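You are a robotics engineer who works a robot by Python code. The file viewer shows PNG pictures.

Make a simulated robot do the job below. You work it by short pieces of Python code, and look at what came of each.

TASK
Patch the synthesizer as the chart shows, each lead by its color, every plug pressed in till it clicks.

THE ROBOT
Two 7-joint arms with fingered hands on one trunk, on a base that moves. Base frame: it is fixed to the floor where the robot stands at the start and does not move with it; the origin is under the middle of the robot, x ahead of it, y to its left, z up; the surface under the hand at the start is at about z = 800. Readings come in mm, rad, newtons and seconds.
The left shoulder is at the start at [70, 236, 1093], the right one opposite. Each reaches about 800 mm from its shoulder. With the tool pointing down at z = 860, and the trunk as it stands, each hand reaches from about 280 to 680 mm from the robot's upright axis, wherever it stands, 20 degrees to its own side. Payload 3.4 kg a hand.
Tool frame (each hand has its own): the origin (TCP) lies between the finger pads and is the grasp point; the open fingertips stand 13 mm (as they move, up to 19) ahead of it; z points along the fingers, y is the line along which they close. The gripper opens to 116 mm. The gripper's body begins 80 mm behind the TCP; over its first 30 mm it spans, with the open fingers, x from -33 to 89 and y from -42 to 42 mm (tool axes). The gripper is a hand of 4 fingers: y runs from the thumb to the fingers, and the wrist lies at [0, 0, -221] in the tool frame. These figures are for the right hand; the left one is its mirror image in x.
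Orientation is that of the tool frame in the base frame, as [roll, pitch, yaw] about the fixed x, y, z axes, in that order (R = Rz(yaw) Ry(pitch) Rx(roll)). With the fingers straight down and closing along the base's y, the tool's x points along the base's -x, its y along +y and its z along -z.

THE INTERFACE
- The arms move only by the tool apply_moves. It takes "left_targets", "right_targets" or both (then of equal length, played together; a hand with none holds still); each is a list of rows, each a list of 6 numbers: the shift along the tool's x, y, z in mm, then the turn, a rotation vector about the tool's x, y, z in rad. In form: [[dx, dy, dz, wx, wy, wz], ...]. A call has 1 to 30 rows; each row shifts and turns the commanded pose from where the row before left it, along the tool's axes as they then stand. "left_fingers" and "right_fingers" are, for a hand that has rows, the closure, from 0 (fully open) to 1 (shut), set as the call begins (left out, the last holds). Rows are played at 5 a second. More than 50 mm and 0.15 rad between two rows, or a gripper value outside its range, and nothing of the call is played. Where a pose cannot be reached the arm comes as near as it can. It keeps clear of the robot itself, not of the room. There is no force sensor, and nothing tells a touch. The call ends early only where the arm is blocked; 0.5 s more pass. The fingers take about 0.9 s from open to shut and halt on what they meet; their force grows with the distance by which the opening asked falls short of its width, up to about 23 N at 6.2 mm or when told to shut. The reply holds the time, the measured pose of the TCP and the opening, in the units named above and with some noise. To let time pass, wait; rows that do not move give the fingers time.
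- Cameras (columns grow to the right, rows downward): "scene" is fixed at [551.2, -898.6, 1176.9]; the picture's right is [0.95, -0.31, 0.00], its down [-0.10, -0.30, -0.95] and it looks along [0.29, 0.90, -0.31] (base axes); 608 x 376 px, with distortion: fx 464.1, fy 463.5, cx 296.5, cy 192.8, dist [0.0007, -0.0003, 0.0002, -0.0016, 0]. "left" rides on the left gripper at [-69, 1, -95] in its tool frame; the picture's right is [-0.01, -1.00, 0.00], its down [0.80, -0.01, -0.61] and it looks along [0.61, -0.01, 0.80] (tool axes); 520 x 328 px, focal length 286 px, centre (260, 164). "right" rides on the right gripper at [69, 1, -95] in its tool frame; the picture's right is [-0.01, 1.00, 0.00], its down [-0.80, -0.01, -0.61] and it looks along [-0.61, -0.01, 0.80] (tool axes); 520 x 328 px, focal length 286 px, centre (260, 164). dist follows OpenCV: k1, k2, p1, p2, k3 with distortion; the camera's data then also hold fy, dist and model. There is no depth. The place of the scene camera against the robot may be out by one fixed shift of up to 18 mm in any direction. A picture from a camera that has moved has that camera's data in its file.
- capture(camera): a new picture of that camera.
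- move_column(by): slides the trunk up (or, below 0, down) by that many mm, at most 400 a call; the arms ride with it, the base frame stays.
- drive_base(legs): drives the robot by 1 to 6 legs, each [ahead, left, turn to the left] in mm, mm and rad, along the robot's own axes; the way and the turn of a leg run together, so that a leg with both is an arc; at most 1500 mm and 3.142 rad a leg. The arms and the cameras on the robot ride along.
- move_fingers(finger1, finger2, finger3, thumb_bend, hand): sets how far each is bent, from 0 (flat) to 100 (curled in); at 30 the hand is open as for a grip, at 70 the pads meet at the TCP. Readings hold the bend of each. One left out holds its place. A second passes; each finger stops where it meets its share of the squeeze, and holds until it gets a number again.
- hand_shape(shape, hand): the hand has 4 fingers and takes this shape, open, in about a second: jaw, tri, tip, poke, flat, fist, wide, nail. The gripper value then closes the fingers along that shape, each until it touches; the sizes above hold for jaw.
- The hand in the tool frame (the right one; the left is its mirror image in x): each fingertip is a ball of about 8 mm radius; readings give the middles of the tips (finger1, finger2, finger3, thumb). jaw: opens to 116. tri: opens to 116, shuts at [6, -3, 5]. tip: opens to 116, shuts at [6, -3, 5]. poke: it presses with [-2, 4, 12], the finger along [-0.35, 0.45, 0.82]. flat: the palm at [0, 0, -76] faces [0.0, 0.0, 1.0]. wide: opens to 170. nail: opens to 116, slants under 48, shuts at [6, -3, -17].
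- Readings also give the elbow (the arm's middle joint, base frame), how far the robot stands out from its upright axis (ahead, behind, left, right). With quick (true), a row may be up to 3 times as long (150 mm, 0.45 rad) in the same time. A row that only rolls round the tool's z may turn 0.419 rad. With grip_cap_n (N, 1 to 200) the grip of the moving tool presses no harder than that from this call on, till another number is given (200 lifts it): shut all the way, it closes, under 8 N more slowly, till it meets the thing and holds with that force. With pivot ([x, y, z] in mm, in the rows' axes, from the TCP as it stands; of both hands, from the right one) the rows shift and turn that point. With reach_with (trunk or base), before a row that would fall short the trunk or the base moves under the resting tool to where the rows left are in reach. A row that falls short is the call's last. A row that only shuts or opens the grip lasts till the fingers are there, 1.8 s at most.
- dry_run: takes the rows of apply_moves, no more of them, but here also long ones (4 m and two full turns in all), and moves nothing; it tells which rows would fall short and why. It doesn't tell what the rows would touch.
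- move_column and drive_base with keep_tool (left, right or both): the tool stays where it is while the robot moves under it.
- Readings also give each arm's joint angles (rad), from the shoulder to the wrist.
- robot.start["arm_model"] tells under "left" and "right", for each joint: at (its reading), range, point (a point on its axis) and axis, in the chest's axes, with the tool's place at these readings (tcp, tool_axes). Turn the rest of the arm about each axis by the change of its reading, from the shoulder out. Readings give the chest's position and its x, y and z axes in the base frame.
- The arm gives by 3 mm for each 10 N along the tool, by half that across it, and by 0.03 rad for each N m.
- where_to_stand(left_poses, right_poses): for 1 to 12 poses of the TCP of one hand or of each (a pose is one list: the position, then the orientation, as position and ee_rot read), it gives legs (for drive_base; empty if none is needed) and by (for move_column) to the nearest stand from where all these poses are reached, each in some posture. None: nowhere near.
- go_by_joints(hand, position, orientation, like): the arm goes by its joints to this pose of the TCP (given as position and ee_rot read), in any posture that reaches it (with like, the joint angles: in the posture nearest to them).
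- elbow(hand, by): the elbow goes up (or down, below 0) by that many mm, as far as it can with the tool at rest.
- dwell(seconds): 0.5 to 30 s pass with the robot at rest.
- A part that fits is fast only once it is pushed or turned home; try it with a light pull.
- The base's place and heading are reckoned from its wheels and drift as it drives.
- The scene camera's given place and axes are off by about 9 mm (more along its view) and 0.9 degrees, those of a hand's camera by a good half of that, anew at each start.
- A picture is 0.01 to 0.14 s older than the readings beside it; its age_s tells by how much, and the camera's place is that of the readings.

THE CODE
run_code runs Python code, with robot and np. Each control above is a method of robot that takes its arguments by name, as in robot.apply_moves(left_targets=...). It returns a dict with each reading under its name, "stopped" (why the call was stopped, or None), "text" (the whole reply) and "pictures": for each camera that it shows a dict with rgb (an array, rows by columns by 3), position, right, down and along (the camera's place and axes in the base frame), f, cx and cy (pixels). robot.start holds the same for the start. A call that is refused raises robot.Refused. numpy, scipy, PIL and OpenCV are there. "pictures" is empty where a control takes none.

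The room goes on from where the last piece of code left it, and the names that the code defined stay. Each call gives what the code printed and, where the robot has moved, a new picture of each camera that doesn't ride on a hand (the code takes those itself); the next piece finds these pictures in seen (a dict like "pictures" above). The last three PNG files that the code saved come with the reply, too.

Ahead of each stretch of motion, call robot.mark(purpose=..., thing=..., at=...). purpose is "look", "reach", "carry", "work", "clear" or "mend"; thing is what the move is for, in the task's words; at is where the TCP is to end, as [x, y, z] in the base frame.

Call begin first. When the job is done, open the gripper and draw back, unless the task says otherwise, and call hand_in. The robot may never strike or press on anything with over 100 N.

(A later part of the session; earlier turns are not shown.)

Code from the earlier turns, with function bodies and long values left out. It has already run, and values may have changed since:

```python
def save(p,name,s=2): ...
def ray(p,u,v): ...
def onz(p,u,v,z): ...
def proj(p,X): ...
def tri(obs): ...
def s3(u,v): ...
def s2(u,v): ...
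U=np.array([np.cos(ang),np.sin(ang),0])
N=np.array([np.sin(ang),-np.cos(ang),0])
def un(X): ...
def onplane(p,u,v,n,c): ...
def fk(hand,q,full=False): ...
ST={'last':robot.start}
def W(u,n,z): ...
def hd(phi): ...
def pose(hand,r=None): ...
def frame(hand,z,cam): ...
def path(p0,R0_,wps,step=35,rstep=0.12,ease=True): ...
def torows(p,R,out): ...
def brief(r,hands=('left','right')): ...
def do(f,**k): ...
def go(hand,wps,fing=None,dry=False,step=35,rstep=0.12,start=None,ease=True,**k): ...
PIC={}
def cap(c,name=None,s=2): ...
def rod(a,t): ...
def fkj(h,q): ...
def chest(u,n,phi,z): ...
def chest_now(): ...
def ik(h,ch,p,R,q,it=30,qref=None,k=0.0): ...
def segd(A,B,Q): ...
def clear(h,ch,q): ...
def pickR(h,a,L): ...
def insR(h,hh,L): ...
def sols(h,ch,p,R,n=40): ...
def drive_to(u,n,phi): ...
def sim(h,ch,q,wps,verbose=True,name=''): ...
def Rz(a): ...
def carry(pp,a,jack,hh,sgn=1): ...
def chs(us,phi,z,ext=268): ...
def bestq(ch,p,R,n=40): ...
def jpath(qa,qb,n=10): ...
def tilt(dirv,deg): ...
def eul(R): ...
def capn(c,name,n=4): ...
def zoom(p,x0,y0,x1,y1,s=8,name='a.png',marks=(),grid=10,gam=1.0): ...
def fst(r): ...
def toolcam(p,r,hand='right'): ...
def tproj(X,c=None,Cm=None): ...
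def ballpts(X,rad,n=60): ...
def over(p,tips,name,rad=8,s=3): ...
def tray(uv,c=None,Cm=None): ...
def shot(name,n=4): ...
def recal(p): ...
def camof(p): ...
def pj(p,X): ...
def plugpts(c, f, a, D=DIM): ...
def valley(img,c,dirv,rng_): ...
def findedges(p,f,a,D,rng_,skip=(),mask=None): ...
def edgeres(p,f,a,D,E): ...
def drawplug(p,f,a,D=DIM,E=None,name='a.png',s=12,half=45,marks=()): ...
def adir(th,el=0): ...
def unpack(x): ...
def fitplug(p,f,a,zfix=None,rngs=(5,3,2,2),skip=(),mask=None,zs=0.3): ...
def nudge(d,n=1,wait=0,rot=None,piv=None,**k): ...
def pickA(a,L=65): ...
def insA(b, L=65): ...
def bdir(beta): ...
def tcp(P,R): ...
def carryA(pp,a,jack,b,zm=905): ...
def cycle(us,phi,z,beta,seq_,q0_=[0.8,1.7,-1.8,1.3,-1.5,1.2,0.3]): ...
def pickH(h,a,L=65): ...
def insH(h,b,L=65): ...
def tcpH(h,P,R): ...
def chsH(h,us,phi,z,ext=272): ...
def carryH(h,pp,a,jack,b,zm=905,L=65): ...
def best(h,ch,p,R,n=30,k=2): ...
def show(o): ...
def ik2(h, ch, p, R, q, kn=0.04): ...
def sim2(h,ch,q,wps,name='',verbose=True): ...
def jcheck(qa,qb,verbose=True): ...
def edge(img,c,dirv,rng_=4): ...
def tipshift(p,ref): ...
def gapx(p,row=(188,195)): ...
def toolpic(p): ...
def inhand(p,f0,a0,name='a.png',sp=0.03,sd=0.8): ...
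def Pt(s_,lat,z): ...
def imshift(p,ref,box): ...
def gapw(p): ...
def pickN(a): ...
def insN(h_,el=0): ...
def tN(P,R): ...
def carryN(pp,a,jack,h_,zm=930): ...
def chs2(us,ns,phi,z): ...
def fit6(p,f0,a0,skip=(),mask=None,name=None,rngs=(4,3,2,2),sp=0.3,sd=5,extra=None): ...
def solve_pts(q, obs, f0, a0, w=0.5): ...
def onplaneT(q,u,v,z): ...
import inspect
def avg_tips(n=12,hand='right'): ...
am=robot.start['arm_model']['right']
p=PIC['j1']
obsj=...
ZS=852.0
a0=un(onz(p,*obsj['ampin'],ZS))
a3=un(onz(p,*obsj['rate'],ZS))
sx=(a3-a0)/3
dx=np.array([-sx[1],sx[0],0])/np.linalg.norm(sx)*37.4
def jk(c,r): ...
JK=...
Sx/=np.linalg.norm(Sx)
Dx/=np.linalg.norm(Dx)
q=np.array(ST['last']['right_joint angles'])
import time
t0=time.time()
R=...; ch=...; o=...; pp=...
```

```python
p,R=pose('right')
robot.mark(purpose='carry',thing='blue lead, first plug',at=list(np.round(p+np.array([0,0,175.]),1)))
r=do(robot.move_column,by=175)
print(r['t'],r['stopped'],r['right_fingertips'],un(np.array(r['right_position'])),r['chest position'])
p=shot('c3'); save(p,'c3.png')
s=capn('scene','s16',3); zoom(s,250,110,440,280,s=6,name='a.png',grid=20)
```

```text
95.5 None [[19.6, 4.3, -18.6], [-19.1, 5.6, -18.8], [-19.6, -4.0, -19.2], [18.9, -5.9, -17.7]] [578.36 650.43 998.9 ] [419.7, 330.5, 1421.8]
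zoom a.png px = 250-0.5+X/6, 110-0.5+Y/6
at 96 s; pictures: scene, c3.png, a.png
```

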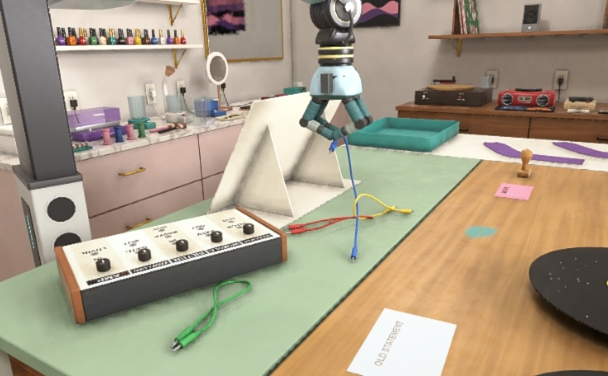

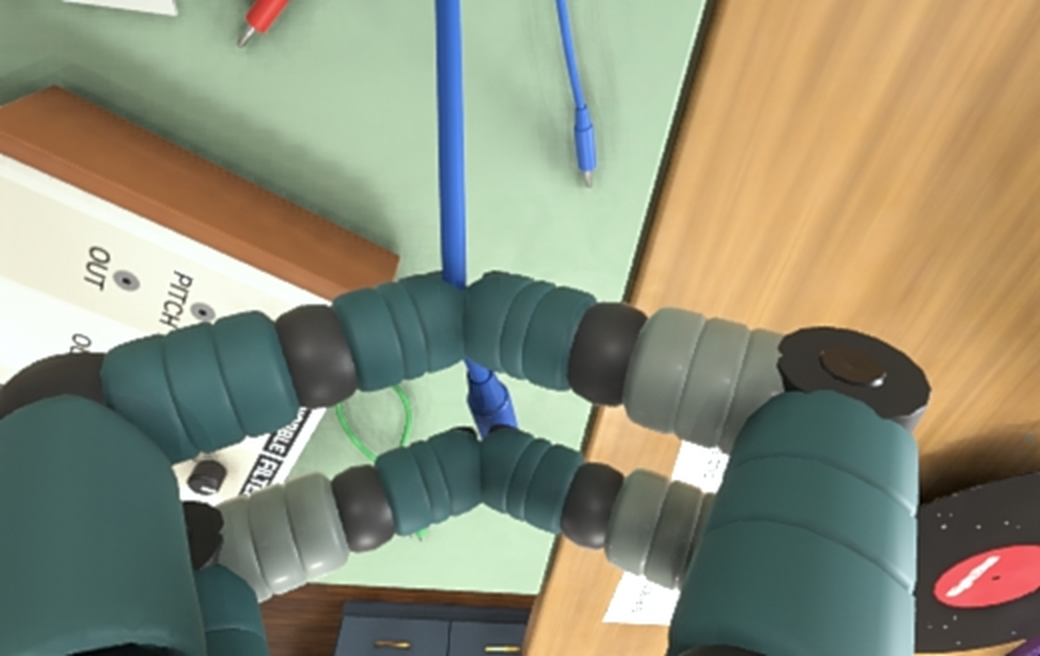

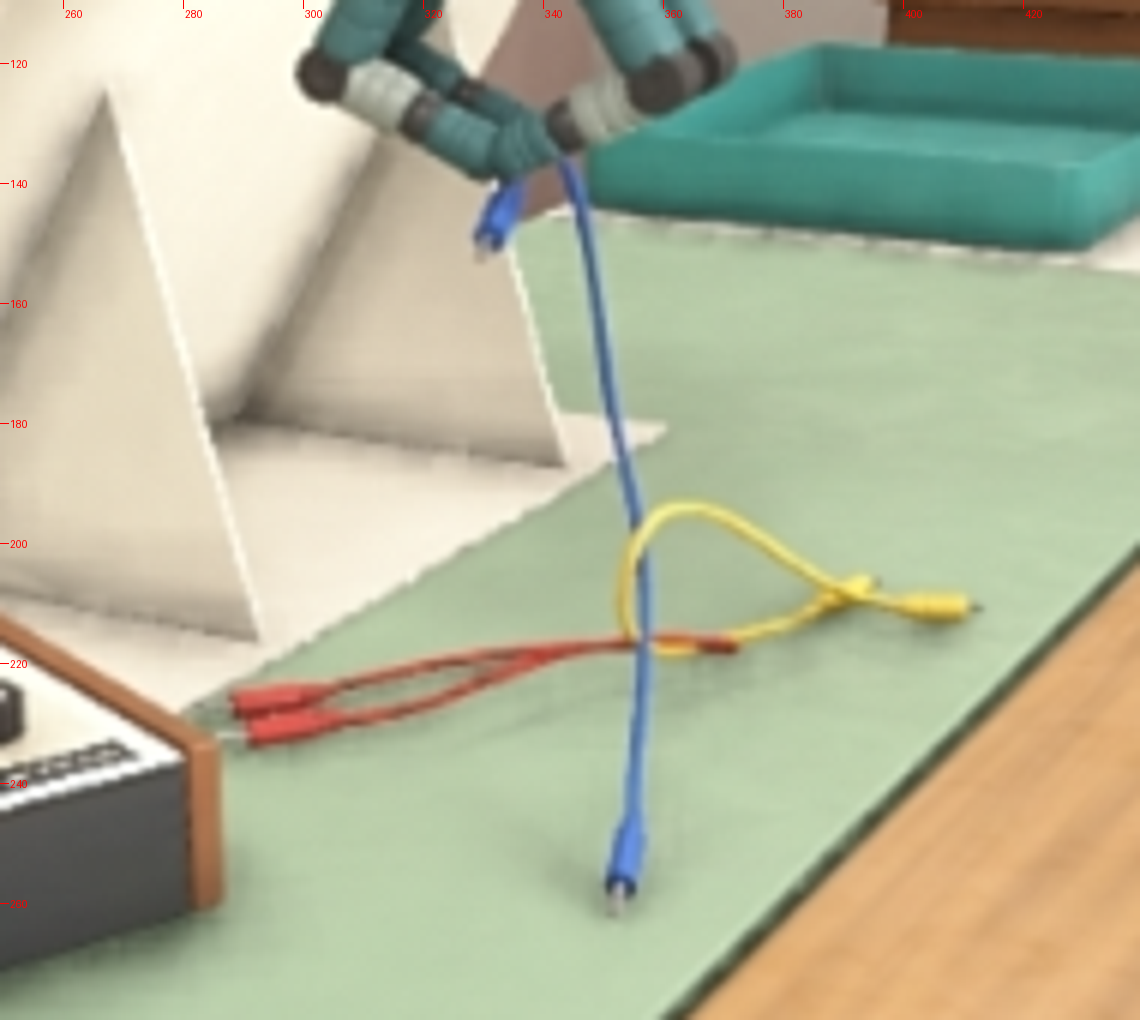

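```python
p=PIC['c3']; zoom(p,205,160,285,250,s=12,name='a.png',grid=10,gam=0.7)
s=capn('scene','s16',8); zoom(s,312,118,356,160,s=24,name='b.png',grid=5)
pp,R=pose('right')
for i,t in enumerate(r['right_fingertips']):
    print(i,pj(s,pp+R@np.array(t)).round(1), pj(p,pp+R@np.array(t)).round(1))
print(r['right_bend'])
```

```text
zoom a.png px = 205-0.5+X/12, 160-0.5+Y/12
zoom b.png px = 312-0.5+X/24, 118-0.5+Y/24
0 [335.3 131.9] [248.3 160. ]
1 [328.1 135.7] [254.2 235.1]
2 [322.9 135. ] [230.9 237. ]
3 [329.8 132. ] [217.8 160.3]
[77.0, 77.0, 78.0, 55.0]
at 96 s; pictures: a.png, b.png
```

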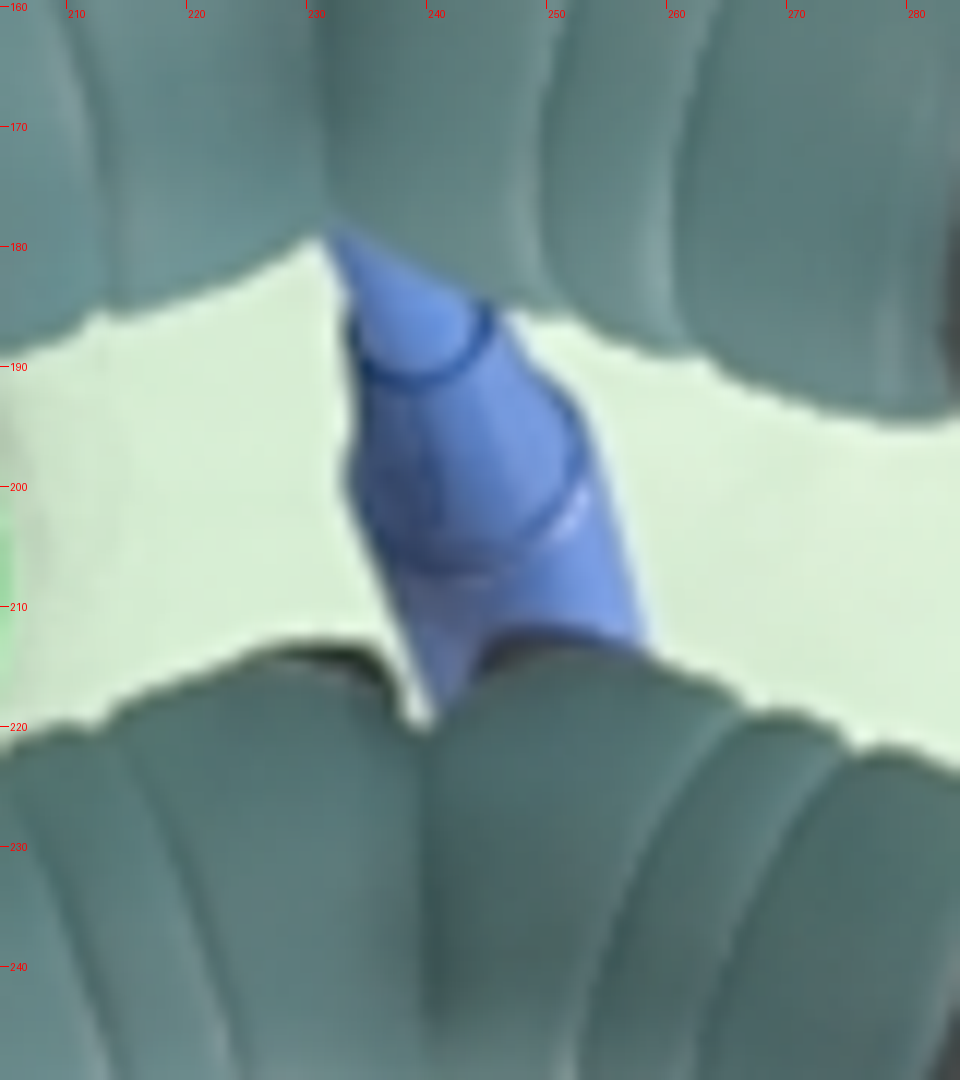

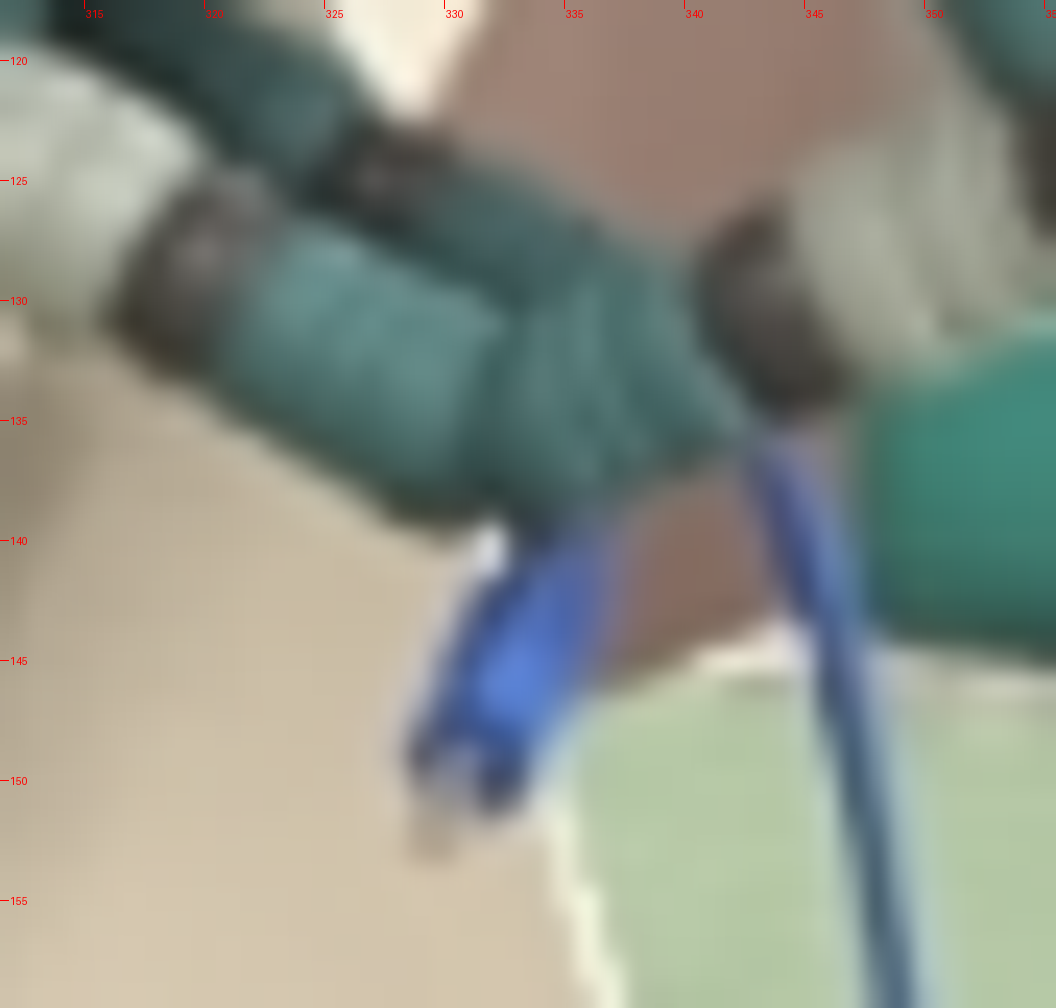

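```python
from scipy.optimize import least_squares
pp,R=p['t'],p['R']
offs=np.array([6.2,-0.2])
def Bf(x): return pp+R@np.asarray(x)
def resid(v):
    sh=v[:3]; a=np.array([-np.cos(v[3])*np.cos(v[4]),np.sin(v[4]),np.sin(v[3])*np.cos(v[4])])
    re=sh-11.3*a; fr=sh+24*a; tp=sh+37*a
    e=[]
    e+=list((pj(p,Bf(re))-[239.3,185.7])/0.5)
    e+=list((pj(p,Bf(sh))-[243.2,197.8])/0.4)
    d=np.dot(Bf(sh)-np.array(p['position']),p['along']); e.append((p['f']*4.75/d-10.2)/0.3)
    e+=list((pj(s,Bf(fr))+offs-[331,149.3])/0.5)
    e+=list((pj(s,Bf(tp))+offs-[329.3,152.5])/0.6)
    return np.array(e)
o=least_squares(resid,[-15,2,0,0.5,0]); v=o.x
a=np.array([-np.cos(v[3])*np.cos(v[4]),np.sin(v[4]),np.sin(v[3])*np.cos(v[4])])
print(o.fun.round(1)); print('shoulder',v[:3].round(1),'pitch',np.degrees(v[3]).round(1),'yaw',np.degrees(v[4]).round(1))
print('sd',np.sqrt(np.diag(np.linalg.inv(o.jac.T@o.jac))).round(2))
for L_ in (-11.3,0,6,12,24,38): print(L_,(v[:3]+L_*a).round(1))
```

```text
[-1.2 -0.2  1.4  0.1  2.8 -1.1 -0.6 -1.   0.9]
shoulder [-10.9   2.1  -5.7] pitch 19.8 yaw 7.4
sd [0.86 0.14 0.77 0.03 0.02]
-11.3 [-0.4  0.6 -9.5]
0 [-10.9   2.1  -5.7]
6 [-16.5   2.8  -3.7]
12 [-22.1   3.6  -1.7]
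24 [-33.3   5.2   2.4]
38 [-46.4   7.    7.1]
at 96 s; pictures: none, as the robot has not moved
```

```python
p0,R0_=pose('right')
tgt=p0+np.array([0,0,175.])+35*U+5*N
robot.mark(purpose='carry',thing='blue lead, first plug',at=list(np.round(tgt,1)))
print(go('right',[(tgt,R0_)],dry=True,step=20))
```

```text
10 rows every row is in reach
right fingertips at the last pose, as now bent (base frame): [[905.0, -113.0, 1194.0], [880.0, -141.0, 1194.0], [873.0, -134.0, 1194.0], [898.0, -106.0, 1193.0]]
[(array([ 860.49, -140.49, 1008.62]), array([[ 0.68,  0.73, -0.  ],
       [ 0.73, -0.68, -0.  ],
       [-0.  ,  0.  , -1.  ]])), (array([ 863.86, -138.48, 1028.07]), array([[ 0.68,  0.73, -0.  ],
       [ 0.73, -0.68, -0.  ],
       [-0.  ,  0.  , -1.  ]])), (array([ 867.23, -136.46, 1047.51]), array([[ 0.68,  0.73, -0.  ],
       [ 0.73, -0.68, -0.  ],
       [-0.  ,  0.  , -1.  ]])), (array([ 870.6 , -134.45, 1066.96]), array([[ 0.68,  0.73, -0.  ],
       [ 0.73, -0.68, -0.  ],
       [-0.  ,  0.  , -1.  ]])), (array([ 873.97, -132.43, 1086.4 ]), array([[ 0.68,  0.73, -0.  ],
       [ 0.73, -0.68, -0.  ],
       [-0.  ,  0.  , -1.  ]])), (array([ 877.35, -130.41, 1105.84]), array([[ 0.68,  0.73, -0.  ],
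       [ 0.73, -0.68, -0.  ],
       [-0.  ,  0.  , -1.  ]])), (array([ 880.72, -128.4 , 1125.29]), array([[ 0.68,  0.73, -0.  ],
       [ 0.73, -0.68, -0.  ],
       [-0.  ,  0.  , -1.  ]])), (array([ 884.09, -126.38, 1144.73]), array([[ 0.68,  0.73, -0.  ],
       [ 0.73, -0.68, -0.  ],
       [-0.  ,  0.  , -1.  ]])), (array([ 887.46, -124.37, 1164.18]), array([[ 0.68,  0.73, -0.  ],
       [ 0.73, -0.68, -0.  ],
       [-0.  ,  0.  , -1.  ]])), (array([ 889.15, -123.36, 1173.9 ]), array([[ 0.68,  0.73, -0.  ],
       [ 0.73, -0.68, -0.  ],
       [-0.  ,  0.  , -1.  ]]))]
at 96 s; pictures: scene
```

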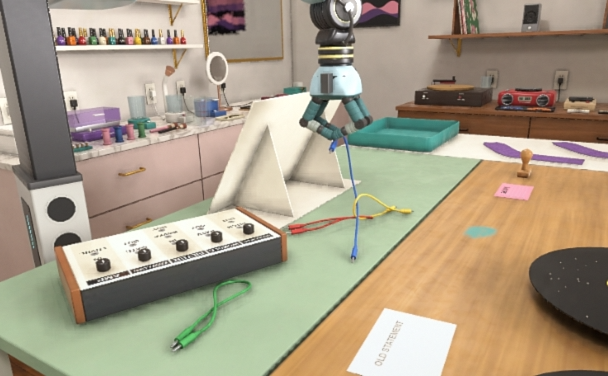

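```python
r=go('right',[(tgt,R0_)],step=20)
r=ST['last']
print(r['t'],r['stopped'],r['right_fingertips'],un(np.array(r['right_position'])),r['right_joint angles'])
p=shot('c4'); save(p,'c4.png')
s=capn('scene','s17',3); zoom(s,250,20,440,280,s=4,name='a.png',grid=20)
```

```text
t 98.8 stopped None base [419.8, 331.5, 0.342] chest [419.6, 330.6, 1421.8]
right p [ 889.2 -123.5 1174.7] un [ 613.32  655.57 1174.7 ] gap 0.0 q [1.023, 1.965, -1.288, 1.766, 1.723, -1.307, 0.906] elb un [ 370.87  479.7  1469.8 ]
 err [ 0.05 -0.14  0.8 ] [-0.08 -0.08  0.  ]
98.8 None [[19.6, 4.3, -18.6], [-19.1, 5.6, -18.8], [-19.6, -4.0, -19.2], [18.9, -5.8, -18.3]] [ 613.32  655.57 1174.7 ] [1.023, 1.965, -1.288, 1.766, 1.723, -1.307, 0.906]
zoom a.png px = 250-0.5+X/4, 20-0.5+Y/4
at 101 s; pictures: scene, c4.png, a.png
```

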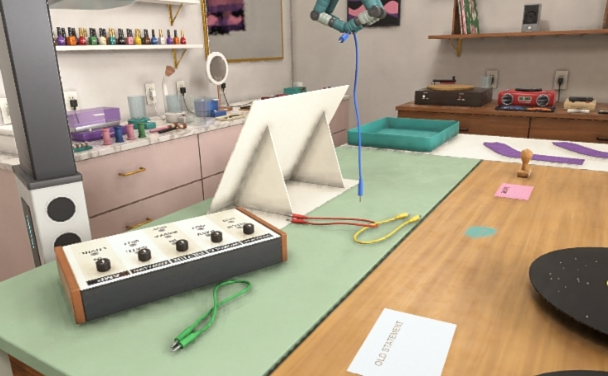

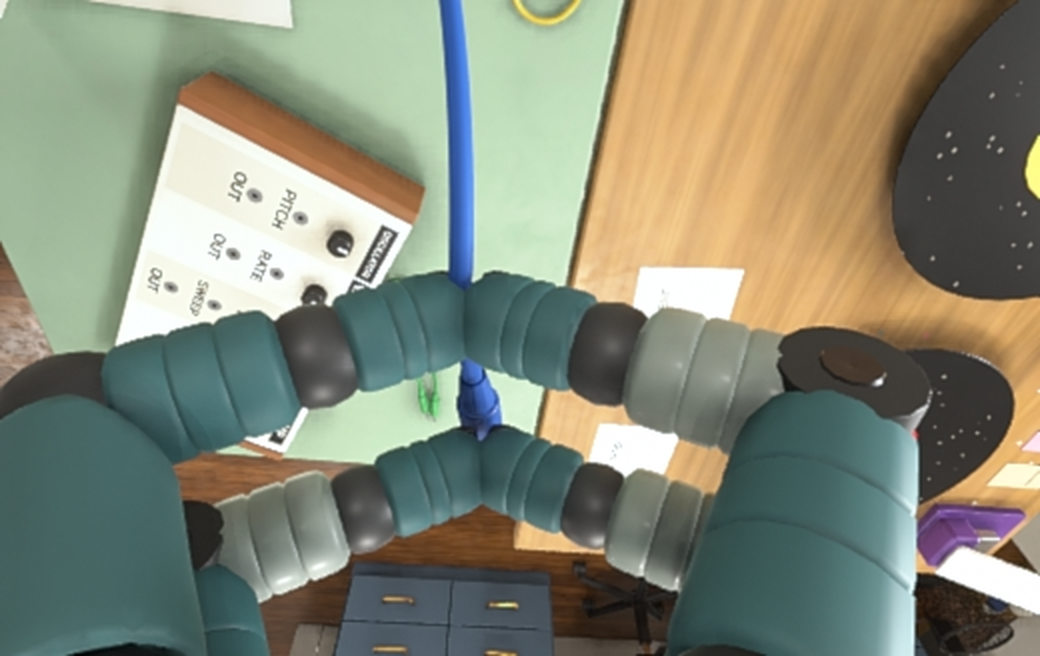

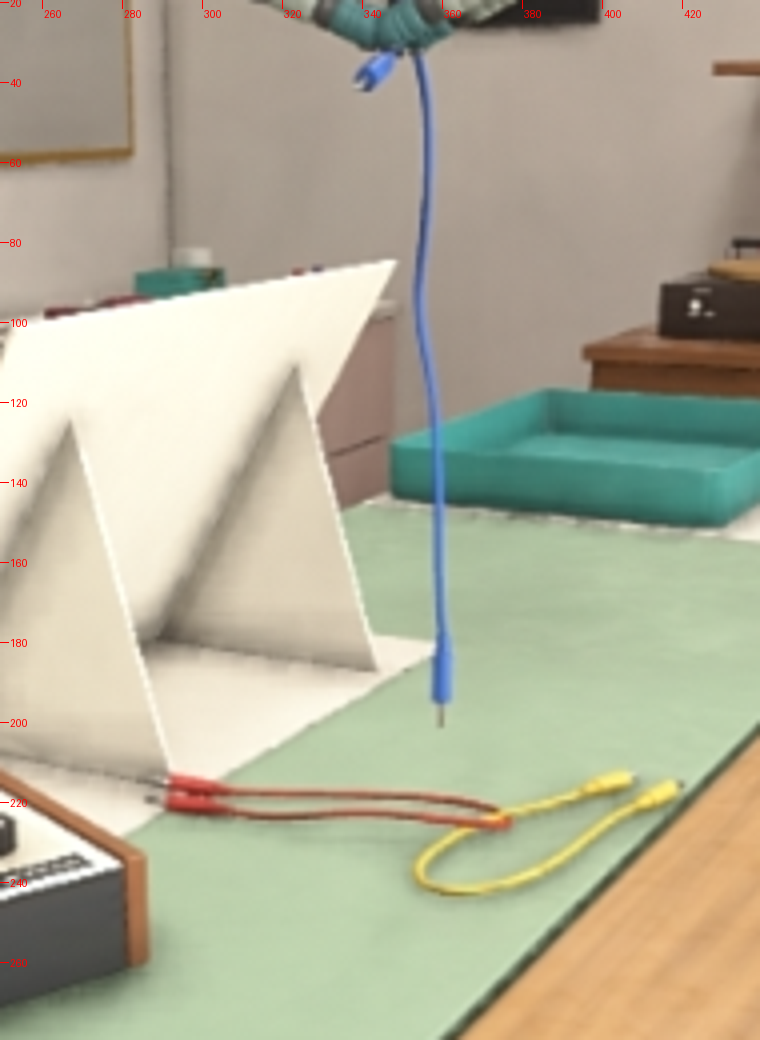

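```python
p=PIC['c4']; zoom(p,205,160,285,250,s=12,name='a.png',grid=10,gam=0.7)
s=capn('scene','s17',8); zoom(s,328,12,372,54,s=24,name='b.png',grid=5)
pp,R=p['t'],p['R']
for i,t in enumerate(r['right_fingertips']):
    print(i,pj(s,pp+R@np.array(t)).round(1), pj(p,pp+R@np.array(t)).round(1))
from scipy.spatial.transform import Rotation as Rot
q=np.array(r['right_joint angles'])
(ch,bb)=chs2(407,199,38,1422); print(bb)
ch0=chest_now()
def ride(p_,R_,c0,c1):
    M=c1[1]@c0[1].T
    return c1[0]+M@(p_-c0[0]), M@R_
p1,R1=ride(pp,R,ch0,ch); print(un(p1),un(R1[:,0]))
def Rins(phi,el): return insN(hd(phi),el)
TIP=np.array([-46.,3,5])
def at(X,R_,off): return (X-R_@np.asarray(off),R_)
QC=np.array([19.,0,-9])
wps=[at(W(185,640,1120),Rins(30,75),QC), at(W(190,600,1060),Rins(5,55),QC), at(W(220,500,990),Rins(-15,35),QC), at(JK['ampin']+[0,0,40],Rins(-24,20),TIP), at(JK['ampin']+[0,0,-10],Rins(-24,20),TIP)]
o=sim2('right',ch,q,wps,'A')
```

```text
zoom a.png px = 205-0.5+X/12, 160-0.5+Y/12
zoom b.png px = 328-0.5+X/24, 12-0.5+Y/24
0 [350.   29.7] [245.5 159. ]
1 [343.2  29.1] [252.  234.5]
2 [337.7  28.9] [228.7 236.3]
3 [344.4  29.9] [215.2 160.5]
(552, 1)
[ 269.32  589.81 1174.71] [ 0.91  0.42 -0.  ]
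A        [ 0.02  0.95 -1.67  1.47  2.71  1.72  1.41] elb [ 245.  326. 1240.] clr [421. 315. 312.] margin 0.13 j5 err 0.000
at 101 s; pictures: a.png, b.png
```

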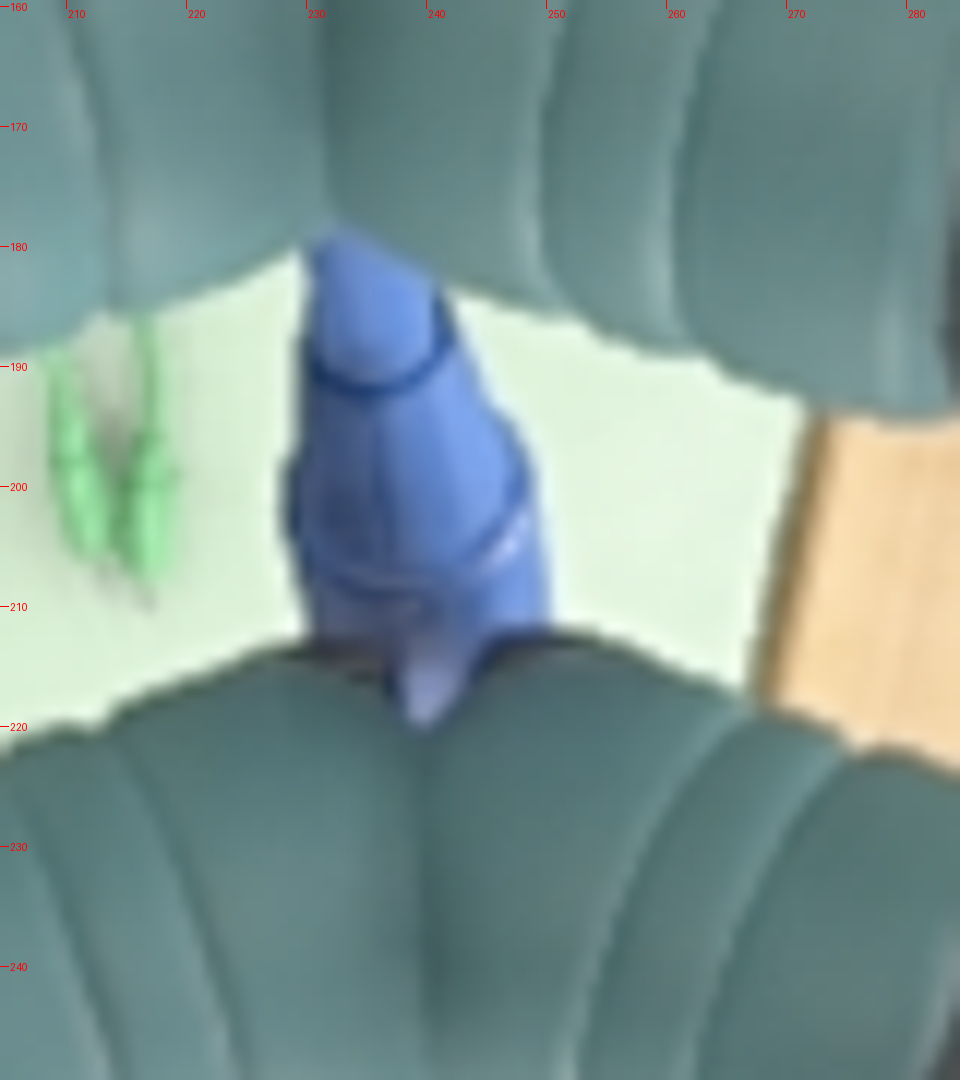

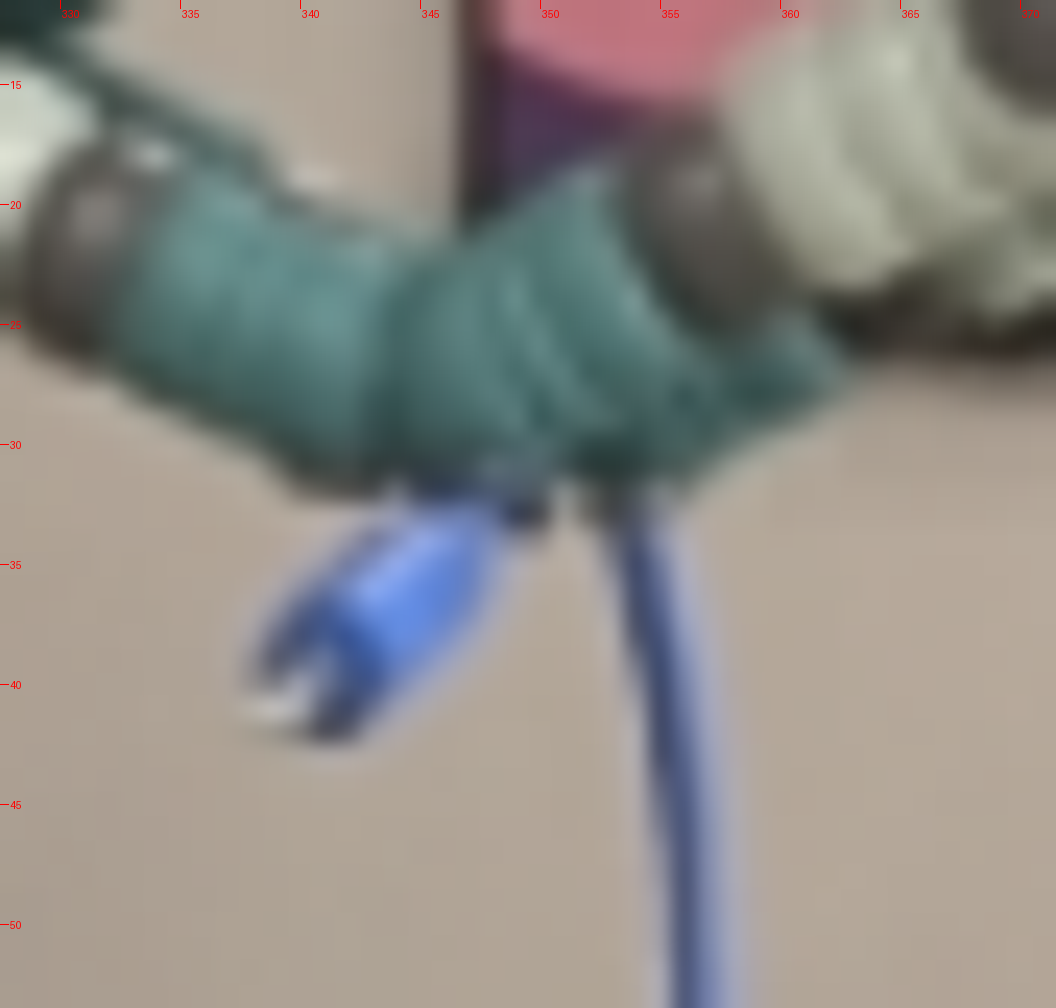

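```python
def chb(u,n,phi,z):
    c,b=chs2(400,200,phi,z); b=np.array(b,float)
    # exact base from chest xy
    pos=W(u,n,z); return (pos,c[1])
print(un(ch0[0]))
for (u_,n_,phi) in [(552,0,38),(600,0,32),(620,0,25),(660,0,25),(600,-40,32),(640,-40,28),(640,-80,28)]:
  for z in (1422,1340):
    ch=chb(u_,n_,phi,z); c0=(ch0[0],ch0[1])
    p1,R1=ride(pp,R,ch0,ch)
    wps=[at(W(190,620,1120),Rins(20,70),QC), at(W(195,585,1060),Rins(0,50),QC), at(W(220,500,990),Rins(-15,28),QC), at(JK['ampin']+[0,0,40],Rins(-24,10),[-51,0,-9]), at(JK['ampin']+[0,0,-10],Rins(-24,10),[-51,0,-9])]
    print(un(p1).round(),end=' ')
    o=sim2('right',ch,q,wps,'%d %d %d %d'%(u_,n_,phi,z))
```

```text
[ 534.14    7.14 1421.8 ]
[ 270.  589. 1175.] 552 0 38 1422 [ 1.86  2.55 -2.47  1.82  0.26 -0.31  2.66] elb [ 151.  143. 1338.] clr [491. 405. 381.] margin 0.01 j2 err 0.892
[ 270.  589. 1093.] 552 0 38 1340 [ 1.73  2.47 -2.33  2.16  0.18 -0.76  2.79] elb [ 140.  160. 1289.] clr [434. 329. 328.] margin 0.03 j2 err 0.852
[ 258.  556. 1175.] 600 0 32 1422 [ 1.87  2.49 -2.48  1.74  0.31 -0.17  2.61] elb [ 182.  115. 1340.] clr [490. 404. 383.] margin 0.03 j7 err 0.839
[ 258.  556. 1093.] 600 0 32 1340 [ 1.79  2.48 -2.37  1.99  0.19 -0.46  2.72] elb [ 177.  114. 1276.] clr [433. 356. 355.] margin 0.06 j2 err 0.766
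[ 212.  510. 1175.] 620 0 25 1422 [ 1.8   2.34 -2.46  1.79  0.39 -0.17  2.59] elb [ 174.   98. 1360.] clr [503. 416. 399.] margin 0.07 j7 err 0.856
[ 212.  510. 1093.] 620 0 25 1340 [ 1.95  2.47 -2.49  1.96  0.03 -0.42  2.72] elb [ 192.   74. 1243.] clr [448. 358. 354.] margin 0.07 j3 err 0.663
[ 252.  510. 1175.] 660 0 25 1422 [ 0.08  0.91 -1.72  1.12  2.52  1.59  1.48] elb [ 300.  254. 1232.] clr [406. 310. 310.] margin 0.33 j6 err 0.000
[ 252.  510. 1093.] 660 0 25 1340 [ 1.9   2.47 -2.44  1.76  0.24 -0.11  2.61] elb [ 229.   72. 1254.] clr [435. 376. 367.] margin 0.10 j2 err 0.652
[ 258.  516. 1175.] 600 -40 32 1422 [ 1.96  2.42 -2.52  1.67  0.32 -0.18  2.6 ] elb [ 181.   98. 1327.] clr [514. 399. 377.] margin 0.00 j7 err 0.808
[ 258.  516. 1093.] 600 -40 32 1340 [ 1.94  2.5  -2.44  1.94  0.07 -0.49  2.74] elb [ 186.   79. 1244.] clr [461. 354. 351.] margin 0.06 j2 err 0.677
[ 260.  491. 1175.] 640 -40 28 1422 [-0.09  0.9  -1.34  1.11  2.37  1.48  1.36] elb [ 284.  213. 1231.] clr [441. 310. 310.] margin 0.41 j5 err 0.000
[ 260.  491. 1093.] 640 -40 28 1340 [ 2.06  2.55 -2.48  1.78  0.03 -0.26  2.67] elb [ 231.   48. 1217.] clr [460. 365. 358.] margin 0.01 j2 err 0.581
[ 260.  451. 1175.] 640 -80 28 1422 [-0.22  0.83 -0.94  1.04  2.16  1.29  1.25] elb [ 285.  154. 1222.] clr [474. 310. 310.] margin 0.38 j5 err 0.000
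[ 260.  451. 1093.] 640 -80 28 1340 [ 2.13  2.45 -2.51  1.7   0.12 -0.27  2.63] elb [ 224.   39. 1214.] clr [479. 370. 356.] margin 0.06 j3 err 0.582
at 101 s; pictures: none, as the robot has not moved
```

```python
LIMR=np.array(am['range'])
def fkw(ch,q):
    p_,R_,pts,_=fkj('right',q); return ch[0]+ch[1]@p_, ch[1]@R_, (ch[0]+pts@ch[1].T)
def ikopt(ch,p_,R_,q0,w=0.02,qn=None):
    def f(q):
        a,b,_=fkw(ch,q)
        e=np.r_[(a-p_)/10,Rot.from_matrix(b@R_.T).as_rotvec()*30]
        m=np.minimum(q-LIMR[:,0],LIMR[:,1]-q)
        e=np.r_[e,w*np.exp(-2.5*m)*5]
        if qn is not None: e=np.r_[e,w*(q-qn)]
        return e
    o=least_squares(f,np.clip(q0,LIMR[:,0]+.01,LIMR[:,1]-.01),bounds=(LIMR[:,0],LIMR[:,1]))
    q=o.x; return q,np.linalg.norm(o.fun[:6]),np.minimum(q-LIMR[:,0],LIMR[:,1]-q).min()
def jpath(ch,qa,qb,n=8,off=QC):
    for t in np.linspace(0,1,n+1):
        a,b,pts=fkw(ch,qa+(qb-qa)*t)
        z=un(b[:,2]); x=un(b[:,0])
        print('%.2f'%t,'Q',un(a+b@off).round(),'el %.0f'%np.degrees(np.arcsin(-z[2])),'z',z.round(2),'x',x.round(2),'elb',un(pts[3]).round())
for (u_,n_,phi) in [(552,0,38),(600,0,32),(640,0,30),(600,-40,35)]:
    ch=chb(u_,n_,phi,1422)
    print('stance',u_,n_,phi)
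    for k in ('ampin','level','envout','fin','sweep','fout','wout','oout'):
        pt,Rt=at(JK[k]+[0,0,0],Rins(-24 if k!='oout' else -10,15),[-51,0,-9])
        qq,e,m=ikopt(ch,pt,Rt,np.array([-0.3,0.7,-0.8,1.3,2.0,1.3,1.0]))
        print('  ',k,qq.round(2),round(e,3),round(m,2),un(fkw(ch,qq)[2][3]).round())
ch=chb(600,0,32,1422)
pt,Rt=at(JK['ampin']+[0,0,70],Rins(-24,12),[-51,0,-9])
qq,e,m=ikopt(ch,pt,Rt,np.array([-0.3,0.7,-0.8,1.3,2.0,1.3,1.0]))
jpath(ch,q,qq)
```

```text
stance 552 0 38
   ampin [-0.68  0.7  -0.57  1.42  2.07  1.45  1.08] 0.0 0.47 [ 205.  206. 1236.]
   level [-0.71  0.63 -0.58  1.45  2.    1.5   1.06] 0.0 0.44 [ 209.  185. 1232.]
   envout [-0.66  0.48 -0.45  1.47  1.89  1.41  0.88] 0.0 0.49 [ 236.  165. 1210.]
   fin [-0.52  0.4  -0.35  1.42  1.88  1.3   0.73] 0.0 0.63 [ 268.  176. 1186.]
   sweep [-0.55  0.35 -0.4   1.45  1.84  1.36  0.74] 0.0 0.6 [ 272.  160. 1186.]
   fout [-0.57  0.29 -0.44  1.45  1.78  1.42  0.74] 0.0 0.58 [ 279.  144. 1185.]
   wout [-0.4   0.27 -0.41  1.37  1.83  1.37  0.64] 0.0 0.64 [ 311.  174. 1166.]
   oout [-0.3   0.35 -0.56  1.34  1.83  1.26  0.62] 0.0 0.75 [ 312.  205. 1164.]
stance 600 0 32
   ampin [-0.61  0.81 -0.67  1.38  2.09  1.39  1.14] 0.0 0.55 [ 227.  199. 1244.]
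   level [-0.65  0.76 -0.69  1.41  2.05  1.46  1.12] 0.0 0.51 [ 229.  182. 1240.]
   envout [-0.61  0.61 -0.54  1.45  1.95  1.38  0.93] 0.0 0.54 [ 252.  163. 1218.]
   fin [-0.5   0.49 -0.4   1.41  1.9   1.24  0.77] 0.0 0.66 [ 285.  166. 1193.]
   sweep [-0.53  0.46 -0.45  1.44  1.86  1.31  0.77] 0.0 0.62 [ 287.  151. 1193.]
   fout [-0.57  0.41 -0.49  1.46  1.81  1.37  0.77] 0.0 0.58 [ 292.  135. 1192.]
   wout [-0.4   0.35 -0.45  1.38  1.84  1.3   0.65] 0.0 0.71 [ 326.  159. 1171.]
   oout [-0.29  0.42 -0.6   1.36  1.82  1.2   0.64] 0.0 0.81 [ 325.  191. 1171.]
stance 640 0 30
   ampin [-0.57  0.88 -0.75  1.32  2.12  1.36  1.23] 0.0 0.58 [ 255.  202. 1252.]
   level [-0.61  0.84 -0.77  1.36  2.09  1.44  1.22] 0.0 0.54 [ 256.  189. 1249.]
   envout [-0.6   0.72 -0.61  1.42  2.01  1.38  1.02] 0.0 0.56 [ 272.  172. 1230.]
   fin [-0.51  0.58 -0.43  1.39  1.94  1.21  0.83] 0.0 0.65 [ 302.  168. 1204.]
   sweep [-0.55  0.56 -0.48  1.44  1.91  1.3   0.83] 0.0 0.61 [ 303.  155. 1205.]
   fout [-0.58  0.51 -0.52  1.46  1.86  1.36  0.83] 0.0 0.57 [ 307.  139. 1204.]
   wout [-0.43  0.42 -0.44  1.4   1.86  1.26  0.7 ] 0.0 0.72 [ 341.  154. 1180.]
   oout [-0.33  0.5  -0.6   1.38  1.83  1.17  0.69] 0.0 0.83 [ 339.  186. 1180.]
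stance 600 -40 35
   ampin [-0.6   0.81 -0.6   1.33  2.13  1.33  1.14] 0.0 0.55 [ 238.  181. 1244.]
   level [-0.64  0.78 -0.63  1.39  2.1   1.41  1.13] 0.0 0.52 [ 238.  169. 1242.]
   envout [-0.6   0.62 -0.46  1.42  1.99  1.32  0.92] 0.0 0.55 [ 261.  146. 1218.]
   fin [-0.47  0.48 -0.3   1.36  1.92  1.17  0.76] 0.0 0.68 [ 297.  148. 1191.]
   sweep [-0.51  0.46 -0.36  1.41  1.9   1.25  0.76] 0.0 0.64 [ 296.  134. 1192.]
   fout [-0.55  0.42 -0.41  1.44  1.86  1.33  0.76] 0.0 0.61 [ 299.  119. 1191.]
   wout [-0.37  0.36 -0.37  1.35  1.88  1.25  0.65] 0.0 0.76 [ 335.  145. 1170.]
   oout [-0.27  0.44 -0.52  1.32  1.86  1.14  0.65] 0.0 0.85 [ 335.  175. 1172.]
0.00 Q [ 274.  563. 1185.] el 90 z [-0.    0.01 -1.  ] x [0.86 0.51 0.  ] elb [ 179.  267. 1471.]
0.12 Q [ 344.  605. 1143.] el 77 z [ 0.16  0.16 -0.97] x [0.86 0.46 0.22] elb [ 191.  300. 1464.]
0.25 Q [ 409.  625. 1103.] el 64 z [ 0.34  0.29 -0.9 ] x [0.78 0.44 0.44] elb [ 202.  326. 1445.]
0.38 Q [ 455.  630. 1068.] el 51 z [ 0.48  0.42 -0.77] x [0.63 0.46 0.63] elb [ 211.  341. 1418.]
0.50 Q [ 473.  624. 1038.] el 39 z [ 0.52  0.57 -0.64] x [0.41 0.48 0.77] elb [ 217.  344. 1385.]
0.62 Q [ 455.  607. 1011.] el 31 z [ 0.45  0.73 -0.51] x [0.18 0.49 0.85] elb [ 217.  334. 1352.]
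0.75 Q [403. 572. 988.] el 25 z [ 0.24  0.88 -0.42] x [-0.02  0.43  0.9 ] elb [ 214.  311. 1323.]
0.88 Q [326. 512. 977.] el 19 z [-0.06  0.94 -0.33] x [-0.12  0.32  0.94] elb [ 207.  277. 1302.]
1.00 Q [239. 422. 990.] el 12 z [-0.4   0.89 -0.21] x [-0.08  0.19  0.98] elb [ 199.  235. 1293.]
at 101 s; pictures: none, as the robot has not moved
```

```python
def trajopt(ch,qa,pts,off,pend,Rend,wpos=0.05,els=None):
    n=len(pts)+1
    qend,_,_=ikopt(ch,pend,Rend,np.array([-0.3,0.7,-0.8,1.3,2.0,1.3,1.0]))
    x0=np.array([qa+(qend-qa)*(i+1)/n for i in range(n)])
    def f(x):
        Qs=np.vstack([qa,x.reshape(n,7)])
        e=[(np.diff(Qs,axis=0)*np.array([1,1,1,1,1.5,0.8,1.5])).ravel(), np.diff(Qs,2,axis=0).ravel()]
        for i in range(n-1):
            a,b,_=fkw(ch,Qs[i+1]); e.append((a+b@off-pts[i])*wpos); e.append([b[2,1]*3])
        a,b,_=fkw(ch,Qs[-1]); e.append((a-pend)); e.append(Rot.from_matrix(b@Rend.T).as_rotvec()*200)
        m=np.minimum(Qs-LIMR[:,0],LIMR[:,1]-Qs); e.append((0.5*np.exp(-3*m)).ravel())
        return np.concatenate(e)
    o=least_squares(f,x0.ravel(),max_nfev=40)
    return o.x.reshape(n,7)
ch=chb(560,0,38,1422)
p1,R1=ride(pp,R,ch0,ch); print(un(p1+R1@QC))
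pts=[W(230,610,1165),W(190,620,1130),W(180,605,1085),W(185,570,1045),W(200,520,1015),W(220,470,1000)]
pt,Rt=at(JK['ampin']+[0,0,70],Rins(-24,12),[-51,0,-9])
Qs=trajopt(ch,q,pts,QC,pt,Rt)
for qq in Qs:
    a,b,P_=fkw(ch,qq); z=un(b[:,2]); x=un(b[:,0]); y=un(b[:,1])
    print(qq.round(2),'Q',un(a+b@QC).round(),'el %.0f'%np.degrees(np.arcsin(-z[2])),'phi %.0f'%np.degrees(np.arctan2(z[0]+x[0],z[1]+x[1])),'roll %.2f'%y[2],'elb',un(P_[3]).round())
o=sim2('right',ch,q,[fkw(ch,qq)[:2] for qq in Qs],'cart')
```

```text
[ 294.89  596.82 1183.68]
[ 0.89  2.1  -1.41  1.7   1.94 -0.92  1.08] Q [ 230.  610. 1165.] el 79 phi 37 roll 0.03 elb [ 165.  284. 1497.]
[ 0.73  2.12 -1.55  1.7   2.12 -0.47  1.23] Q [ 190.  620. 1130.] el 68 phi 17 roll 0.03 elb [ 171.  288. 1511.]
[ 0.53  2.06 -1.65  1.78  2.24  0.02  1.34] Q [ 180.  605. 1085.] el 58 phi 6 roll 0.02 elb [ 181.  311. 1511.]
[ 0.32  1.93 -1.7   1.87  2.33  0.54  1.39] Q [ 185.  570. 1045.] el 49 phi -0 roll 0.02 elb [ 190.  341. 1487.]
[ 0.12  1.72 -1.7   1.91  2.4   1.05  1.4 ] Q [ 200.  520. 1015.] el 38 phi -5 roll 0.01 elb [ 196.  363. 1434.]
[-0.04  1.45 -1.63  1.87  2.48  1.52  1.37] Q [220. 470. 999.] el 26 phi -12 roll 0.00 elb [ 202.  360. 1361.]
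[-0.14  1.14 -1.5   1.74  2.59  1.91  1.33] Q [239. 422. 990.] el 12 phi -24 roll -0.00 elb [ 219.  330. 1283.]
cart     [ 1.9   2.55 -2.49  1.81  0.25 -0.3   2.62] elb [ 161.  146. 1331.] clr [488. 422. 370.] margin 0.02 j2 err 0.791
at 101 s; pictures: none, as the robot has not moved
```

```python
def polyd(X,P):
    d=[]
    for a,b in zip(P[:-1],P[1:]):
        t=np.clip(np.dot(X-a,b-a)/np.dot(b-a,b-a),0,1); d.append(np.linalg.norm(a+t*(b-a)-X))
    return min(d)
for (u_,n_,phi) in [(560,0,38),(540,0,36),(580,0,34)]:
    ch=chb(u_,n_,phi,1422)
    p1,R1=ride(pp,R,ch0,ch)
    pt,Rt=at(JK['ampin']+[0,0,70],Rins(-24,12),[-51,0,-9])
    qend,_,_=ikopt(ch,pt,Rt,np.array([-0.3,0.7,-0.8,1.3,2.0,1.3,1.0]))
    path=[p1+R1@QC,W(170,610,1110),W(165,590,1060),W(185,520,1020),pt+Rt@QC]
    def f(qm):
        e=[]
        for qa,qb in ((q,qm),(qm,qend)):
            for t in (0.25,0.5,0.75,1.0):
                a,b,_=fkw(ch,qa+(qb-qa)*t); e.append(polyd(a+b@QC,path)*0.05); e.append(b[2,1]*1.0)
            e+=list((qb-qa)*0.5)
        a,b,_=fkw(ch,qm); e+=list((a+b@QC-W(165,600,1080))*0.05)
        return np.array(e)
    o=least_squares(f,(q+qend)/2,bounds=(LIMR[:,0]+.15,LIMR[:,1]-.15)); qm=o.x
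    print(u_,n_,phi,qm.round(2),qend.round(2)); jpath(ch,q,qm,4); jpath(ch,qm,qend,5)
```

```text
560 0 38 [-1.    2.36 -1.03  1.81  2.13  0.78  2.03] [-0.8   0.95 -0.63  1.74  2.2   1.68  1.07]
0.00 Q [ 294.  594. 1185.] el 90 z [-0.    0.01 -1.  ] x [0.91 0.42 0.  ] elb [ 169.  309. 1471.]
0.25 Q [ 247.  602. 1129.] el 82 z [-0.04  0.14 -0.99] x [0.72 0.69 0.07] elb [ 188.  320. 1519.]
0.50 Q [ 195.  608. 1106.] el 71 z [-0.12  0.3  -0.95] x [0.53 0.83 0.19] elb [ 231.  354. 1553.]
0.75 Q [ 162.  612. 1101.] el 62 z [-0.15  0.45 -0.88] x [0.41 0.84 0.36] elb [ 288.  404. 1552.]
1.00 Q [ 160.  603. 1092.] el 56 z [-0.06  0.56 -0.83] x [0.34 0.79 0.51] elb [ 345.  451. 1505.]
0.00 Q [ 160.  603. 1092.] el 56 z [-0.06  0.56 -0.83] x [0.34 0.79 0.51] elb [ 345.  451. 1505.]
0.20 Q [ 180.  565. 1047.] el 49 z [ 0.08  0.65 -0.75] x [0.24 0.72 0.65] elb [ 280.  432. 1473.]
0.40 Q [ 203.  534. 1020.] el 38 z [ 0.13  0.78 -0.61] x [0.11 0.6  0.79] elb [ 227.  398. 1431.]
0.60 Q [ 220.  503. 1005.] el 26 z [ 0.05  0.89 -0.45] x [-0.01  0.45  0.89] elb [ 192.  353. 1384.]
0.80 Q [230. 468. 997.] el 17 z [-0.14  0.94 -0.3 ] x [-0.08  0.29  0.95] elb [ 176.  301. 1333.]
1.00 Q [239. 422. 990.] el 12 z [-0.4   0.89 -0.21] x [-0.08  0.19  0.98] elb [ 182.  244. 1285.]
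540 0 36 [-1.    2.35 -0.95  1.84  2.21  0.87  1.85] [-0.79  0.87 -0.56  1.76  2.11  1.62  0.95]
0.00 Q [ 254.  585. 1185.] el 90 z [-0.    0.01 -1.  ] x [0.89 0.45 0.  ] elb [ 138.  296. 1471.]
0.25 Q [ 220.  598. 1134.] el 80 z [-0.01  0.16 -0.99] x [0.73 0.68 0.1 ] elb [ 158.  307. 1519.]
0.50 Q [ 182.  608. 1110.] el 70 z [-0.07  0.34 -0.94] x [0.56 0.79 0.25] elb [ 199.  344. 1552.]
0.75 Q [ 161.  614. 1099.] el 59 z [-0.08  0.51 -0.86] x [0.46 0.78 0.42] elb [ 254.  396. 1550.]
1.00 Q [ 163.  600. 1087.] el 51 z [ 0.01  0.63 -0.78] x [0.4  0.71 0.58] elb [ 309.  443. 1503.]
0.00 Q [ 163.  600. 1087.] el 51 z [ 0.01  0.63 -0.78] x [0.4  0.71 0.58] elb [ 309.  443. 1503.]
0.20 Q [ 178.  561. 1046.] el 44 z [ 0.12  0.71 -0.69] x [0.28 0.65 0.71] elb [ 242.  420. 1469.]
0.40 Q [ 197.  528. 1021.] el 34 z [ 0.14  0.82 -0.56] x [0.14 0.54 0.83] elb [ 189.  382. 1425.]
0.60 Q [ 214.  498. 1007.] el 24 z [ 0.04  0.91 -0.41] x [0.02 0.4  0.91] elb [ 156.  332. 1374.]
0.80 Q [227. 464. 998.] el 16 z [-0.15  0.95 -0.28] x [-0.06  0.27  0.96] elb [ 146.  275. 1321.]
1.00 Q [239. 422. 990.] el 12 z [-0.4   0.89 -0.21] x [-0.08  0.19  0.98] elb [ 160.  215. 1272.]
580 0 34 [-1.    2.33 -0.92  1.77  2.2   0.76  2.05] [-0.74  1.01 -0.68  1.72  2.21  1.64  1.08]
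0.00 Q [ 274.  574. 1185.] el 90 z [-0.    0.01 -1.  ] x [0.88 0.48 0.  ] elb [ 168.  281. 1471.]
0.25 Q [ 233.  587. 1136.] el 81 z [-0.04  0.15 -0.99] x [0.66 0.75 0.09] elb [ 187.  294. 1518.]
0.50 Q [ 188.  600. 1113.] el 70 z [-0.11  0.32 -0.94] x [0.44 0.86 0.24] elb [ 227.  332. 1551.]
0.75 Q [ 163.  610. 1102.] el 60 z [-0.14  0.48 -0.86] x [0.3  0.85 0.43] elb [ 279.  386. 1548.]
1.00 Q [ 165.  603. 1083.] el 53 z [-0.06  0.6  -0.8 ] x [0.21 0.79 0.58] elb [ 331.  435. 1501.]
0.00 Q [ 165.  603. 1083.] el 53 z [-0.06  0.6  -0.8 ] x [0.21 0.79 0.58] elb [ 331.  435. 1501.]
0.20 Q [ 175.  569. 1050.] el 45 z [ 0.04  0.71 -0.71] x [0.13 0.7  0.7 ] elb [ 270.  411. 1472.]
0.40 Q [ 189.  537. 1027.] el 35 z [ 0.06  0.82 -0.57] x [0.04 0.57 0.82] elb [ 222.  376. 1434.]
0.60 Q [ 204.  504. 1012.] el 25 z [-0.02  0.91 -0.42] x [-0.04  0.42  0.91] elb [ 191.  333. 1388.]
0.80 Q [ 220.  466. 1000.] el 17 z [-0.18  0.94 -0.29] x [-0.08  0.28  0.96] elb [ 179.  285. 1338.]
1.00 Q [239. 422. 990.] el 12 z [-0.4   0.89 -0.21] x [-0.08  0.19  0.98] elb [ 187.  235. 1288.]
at 101 s; pictures: none, as the robot has not moved
```

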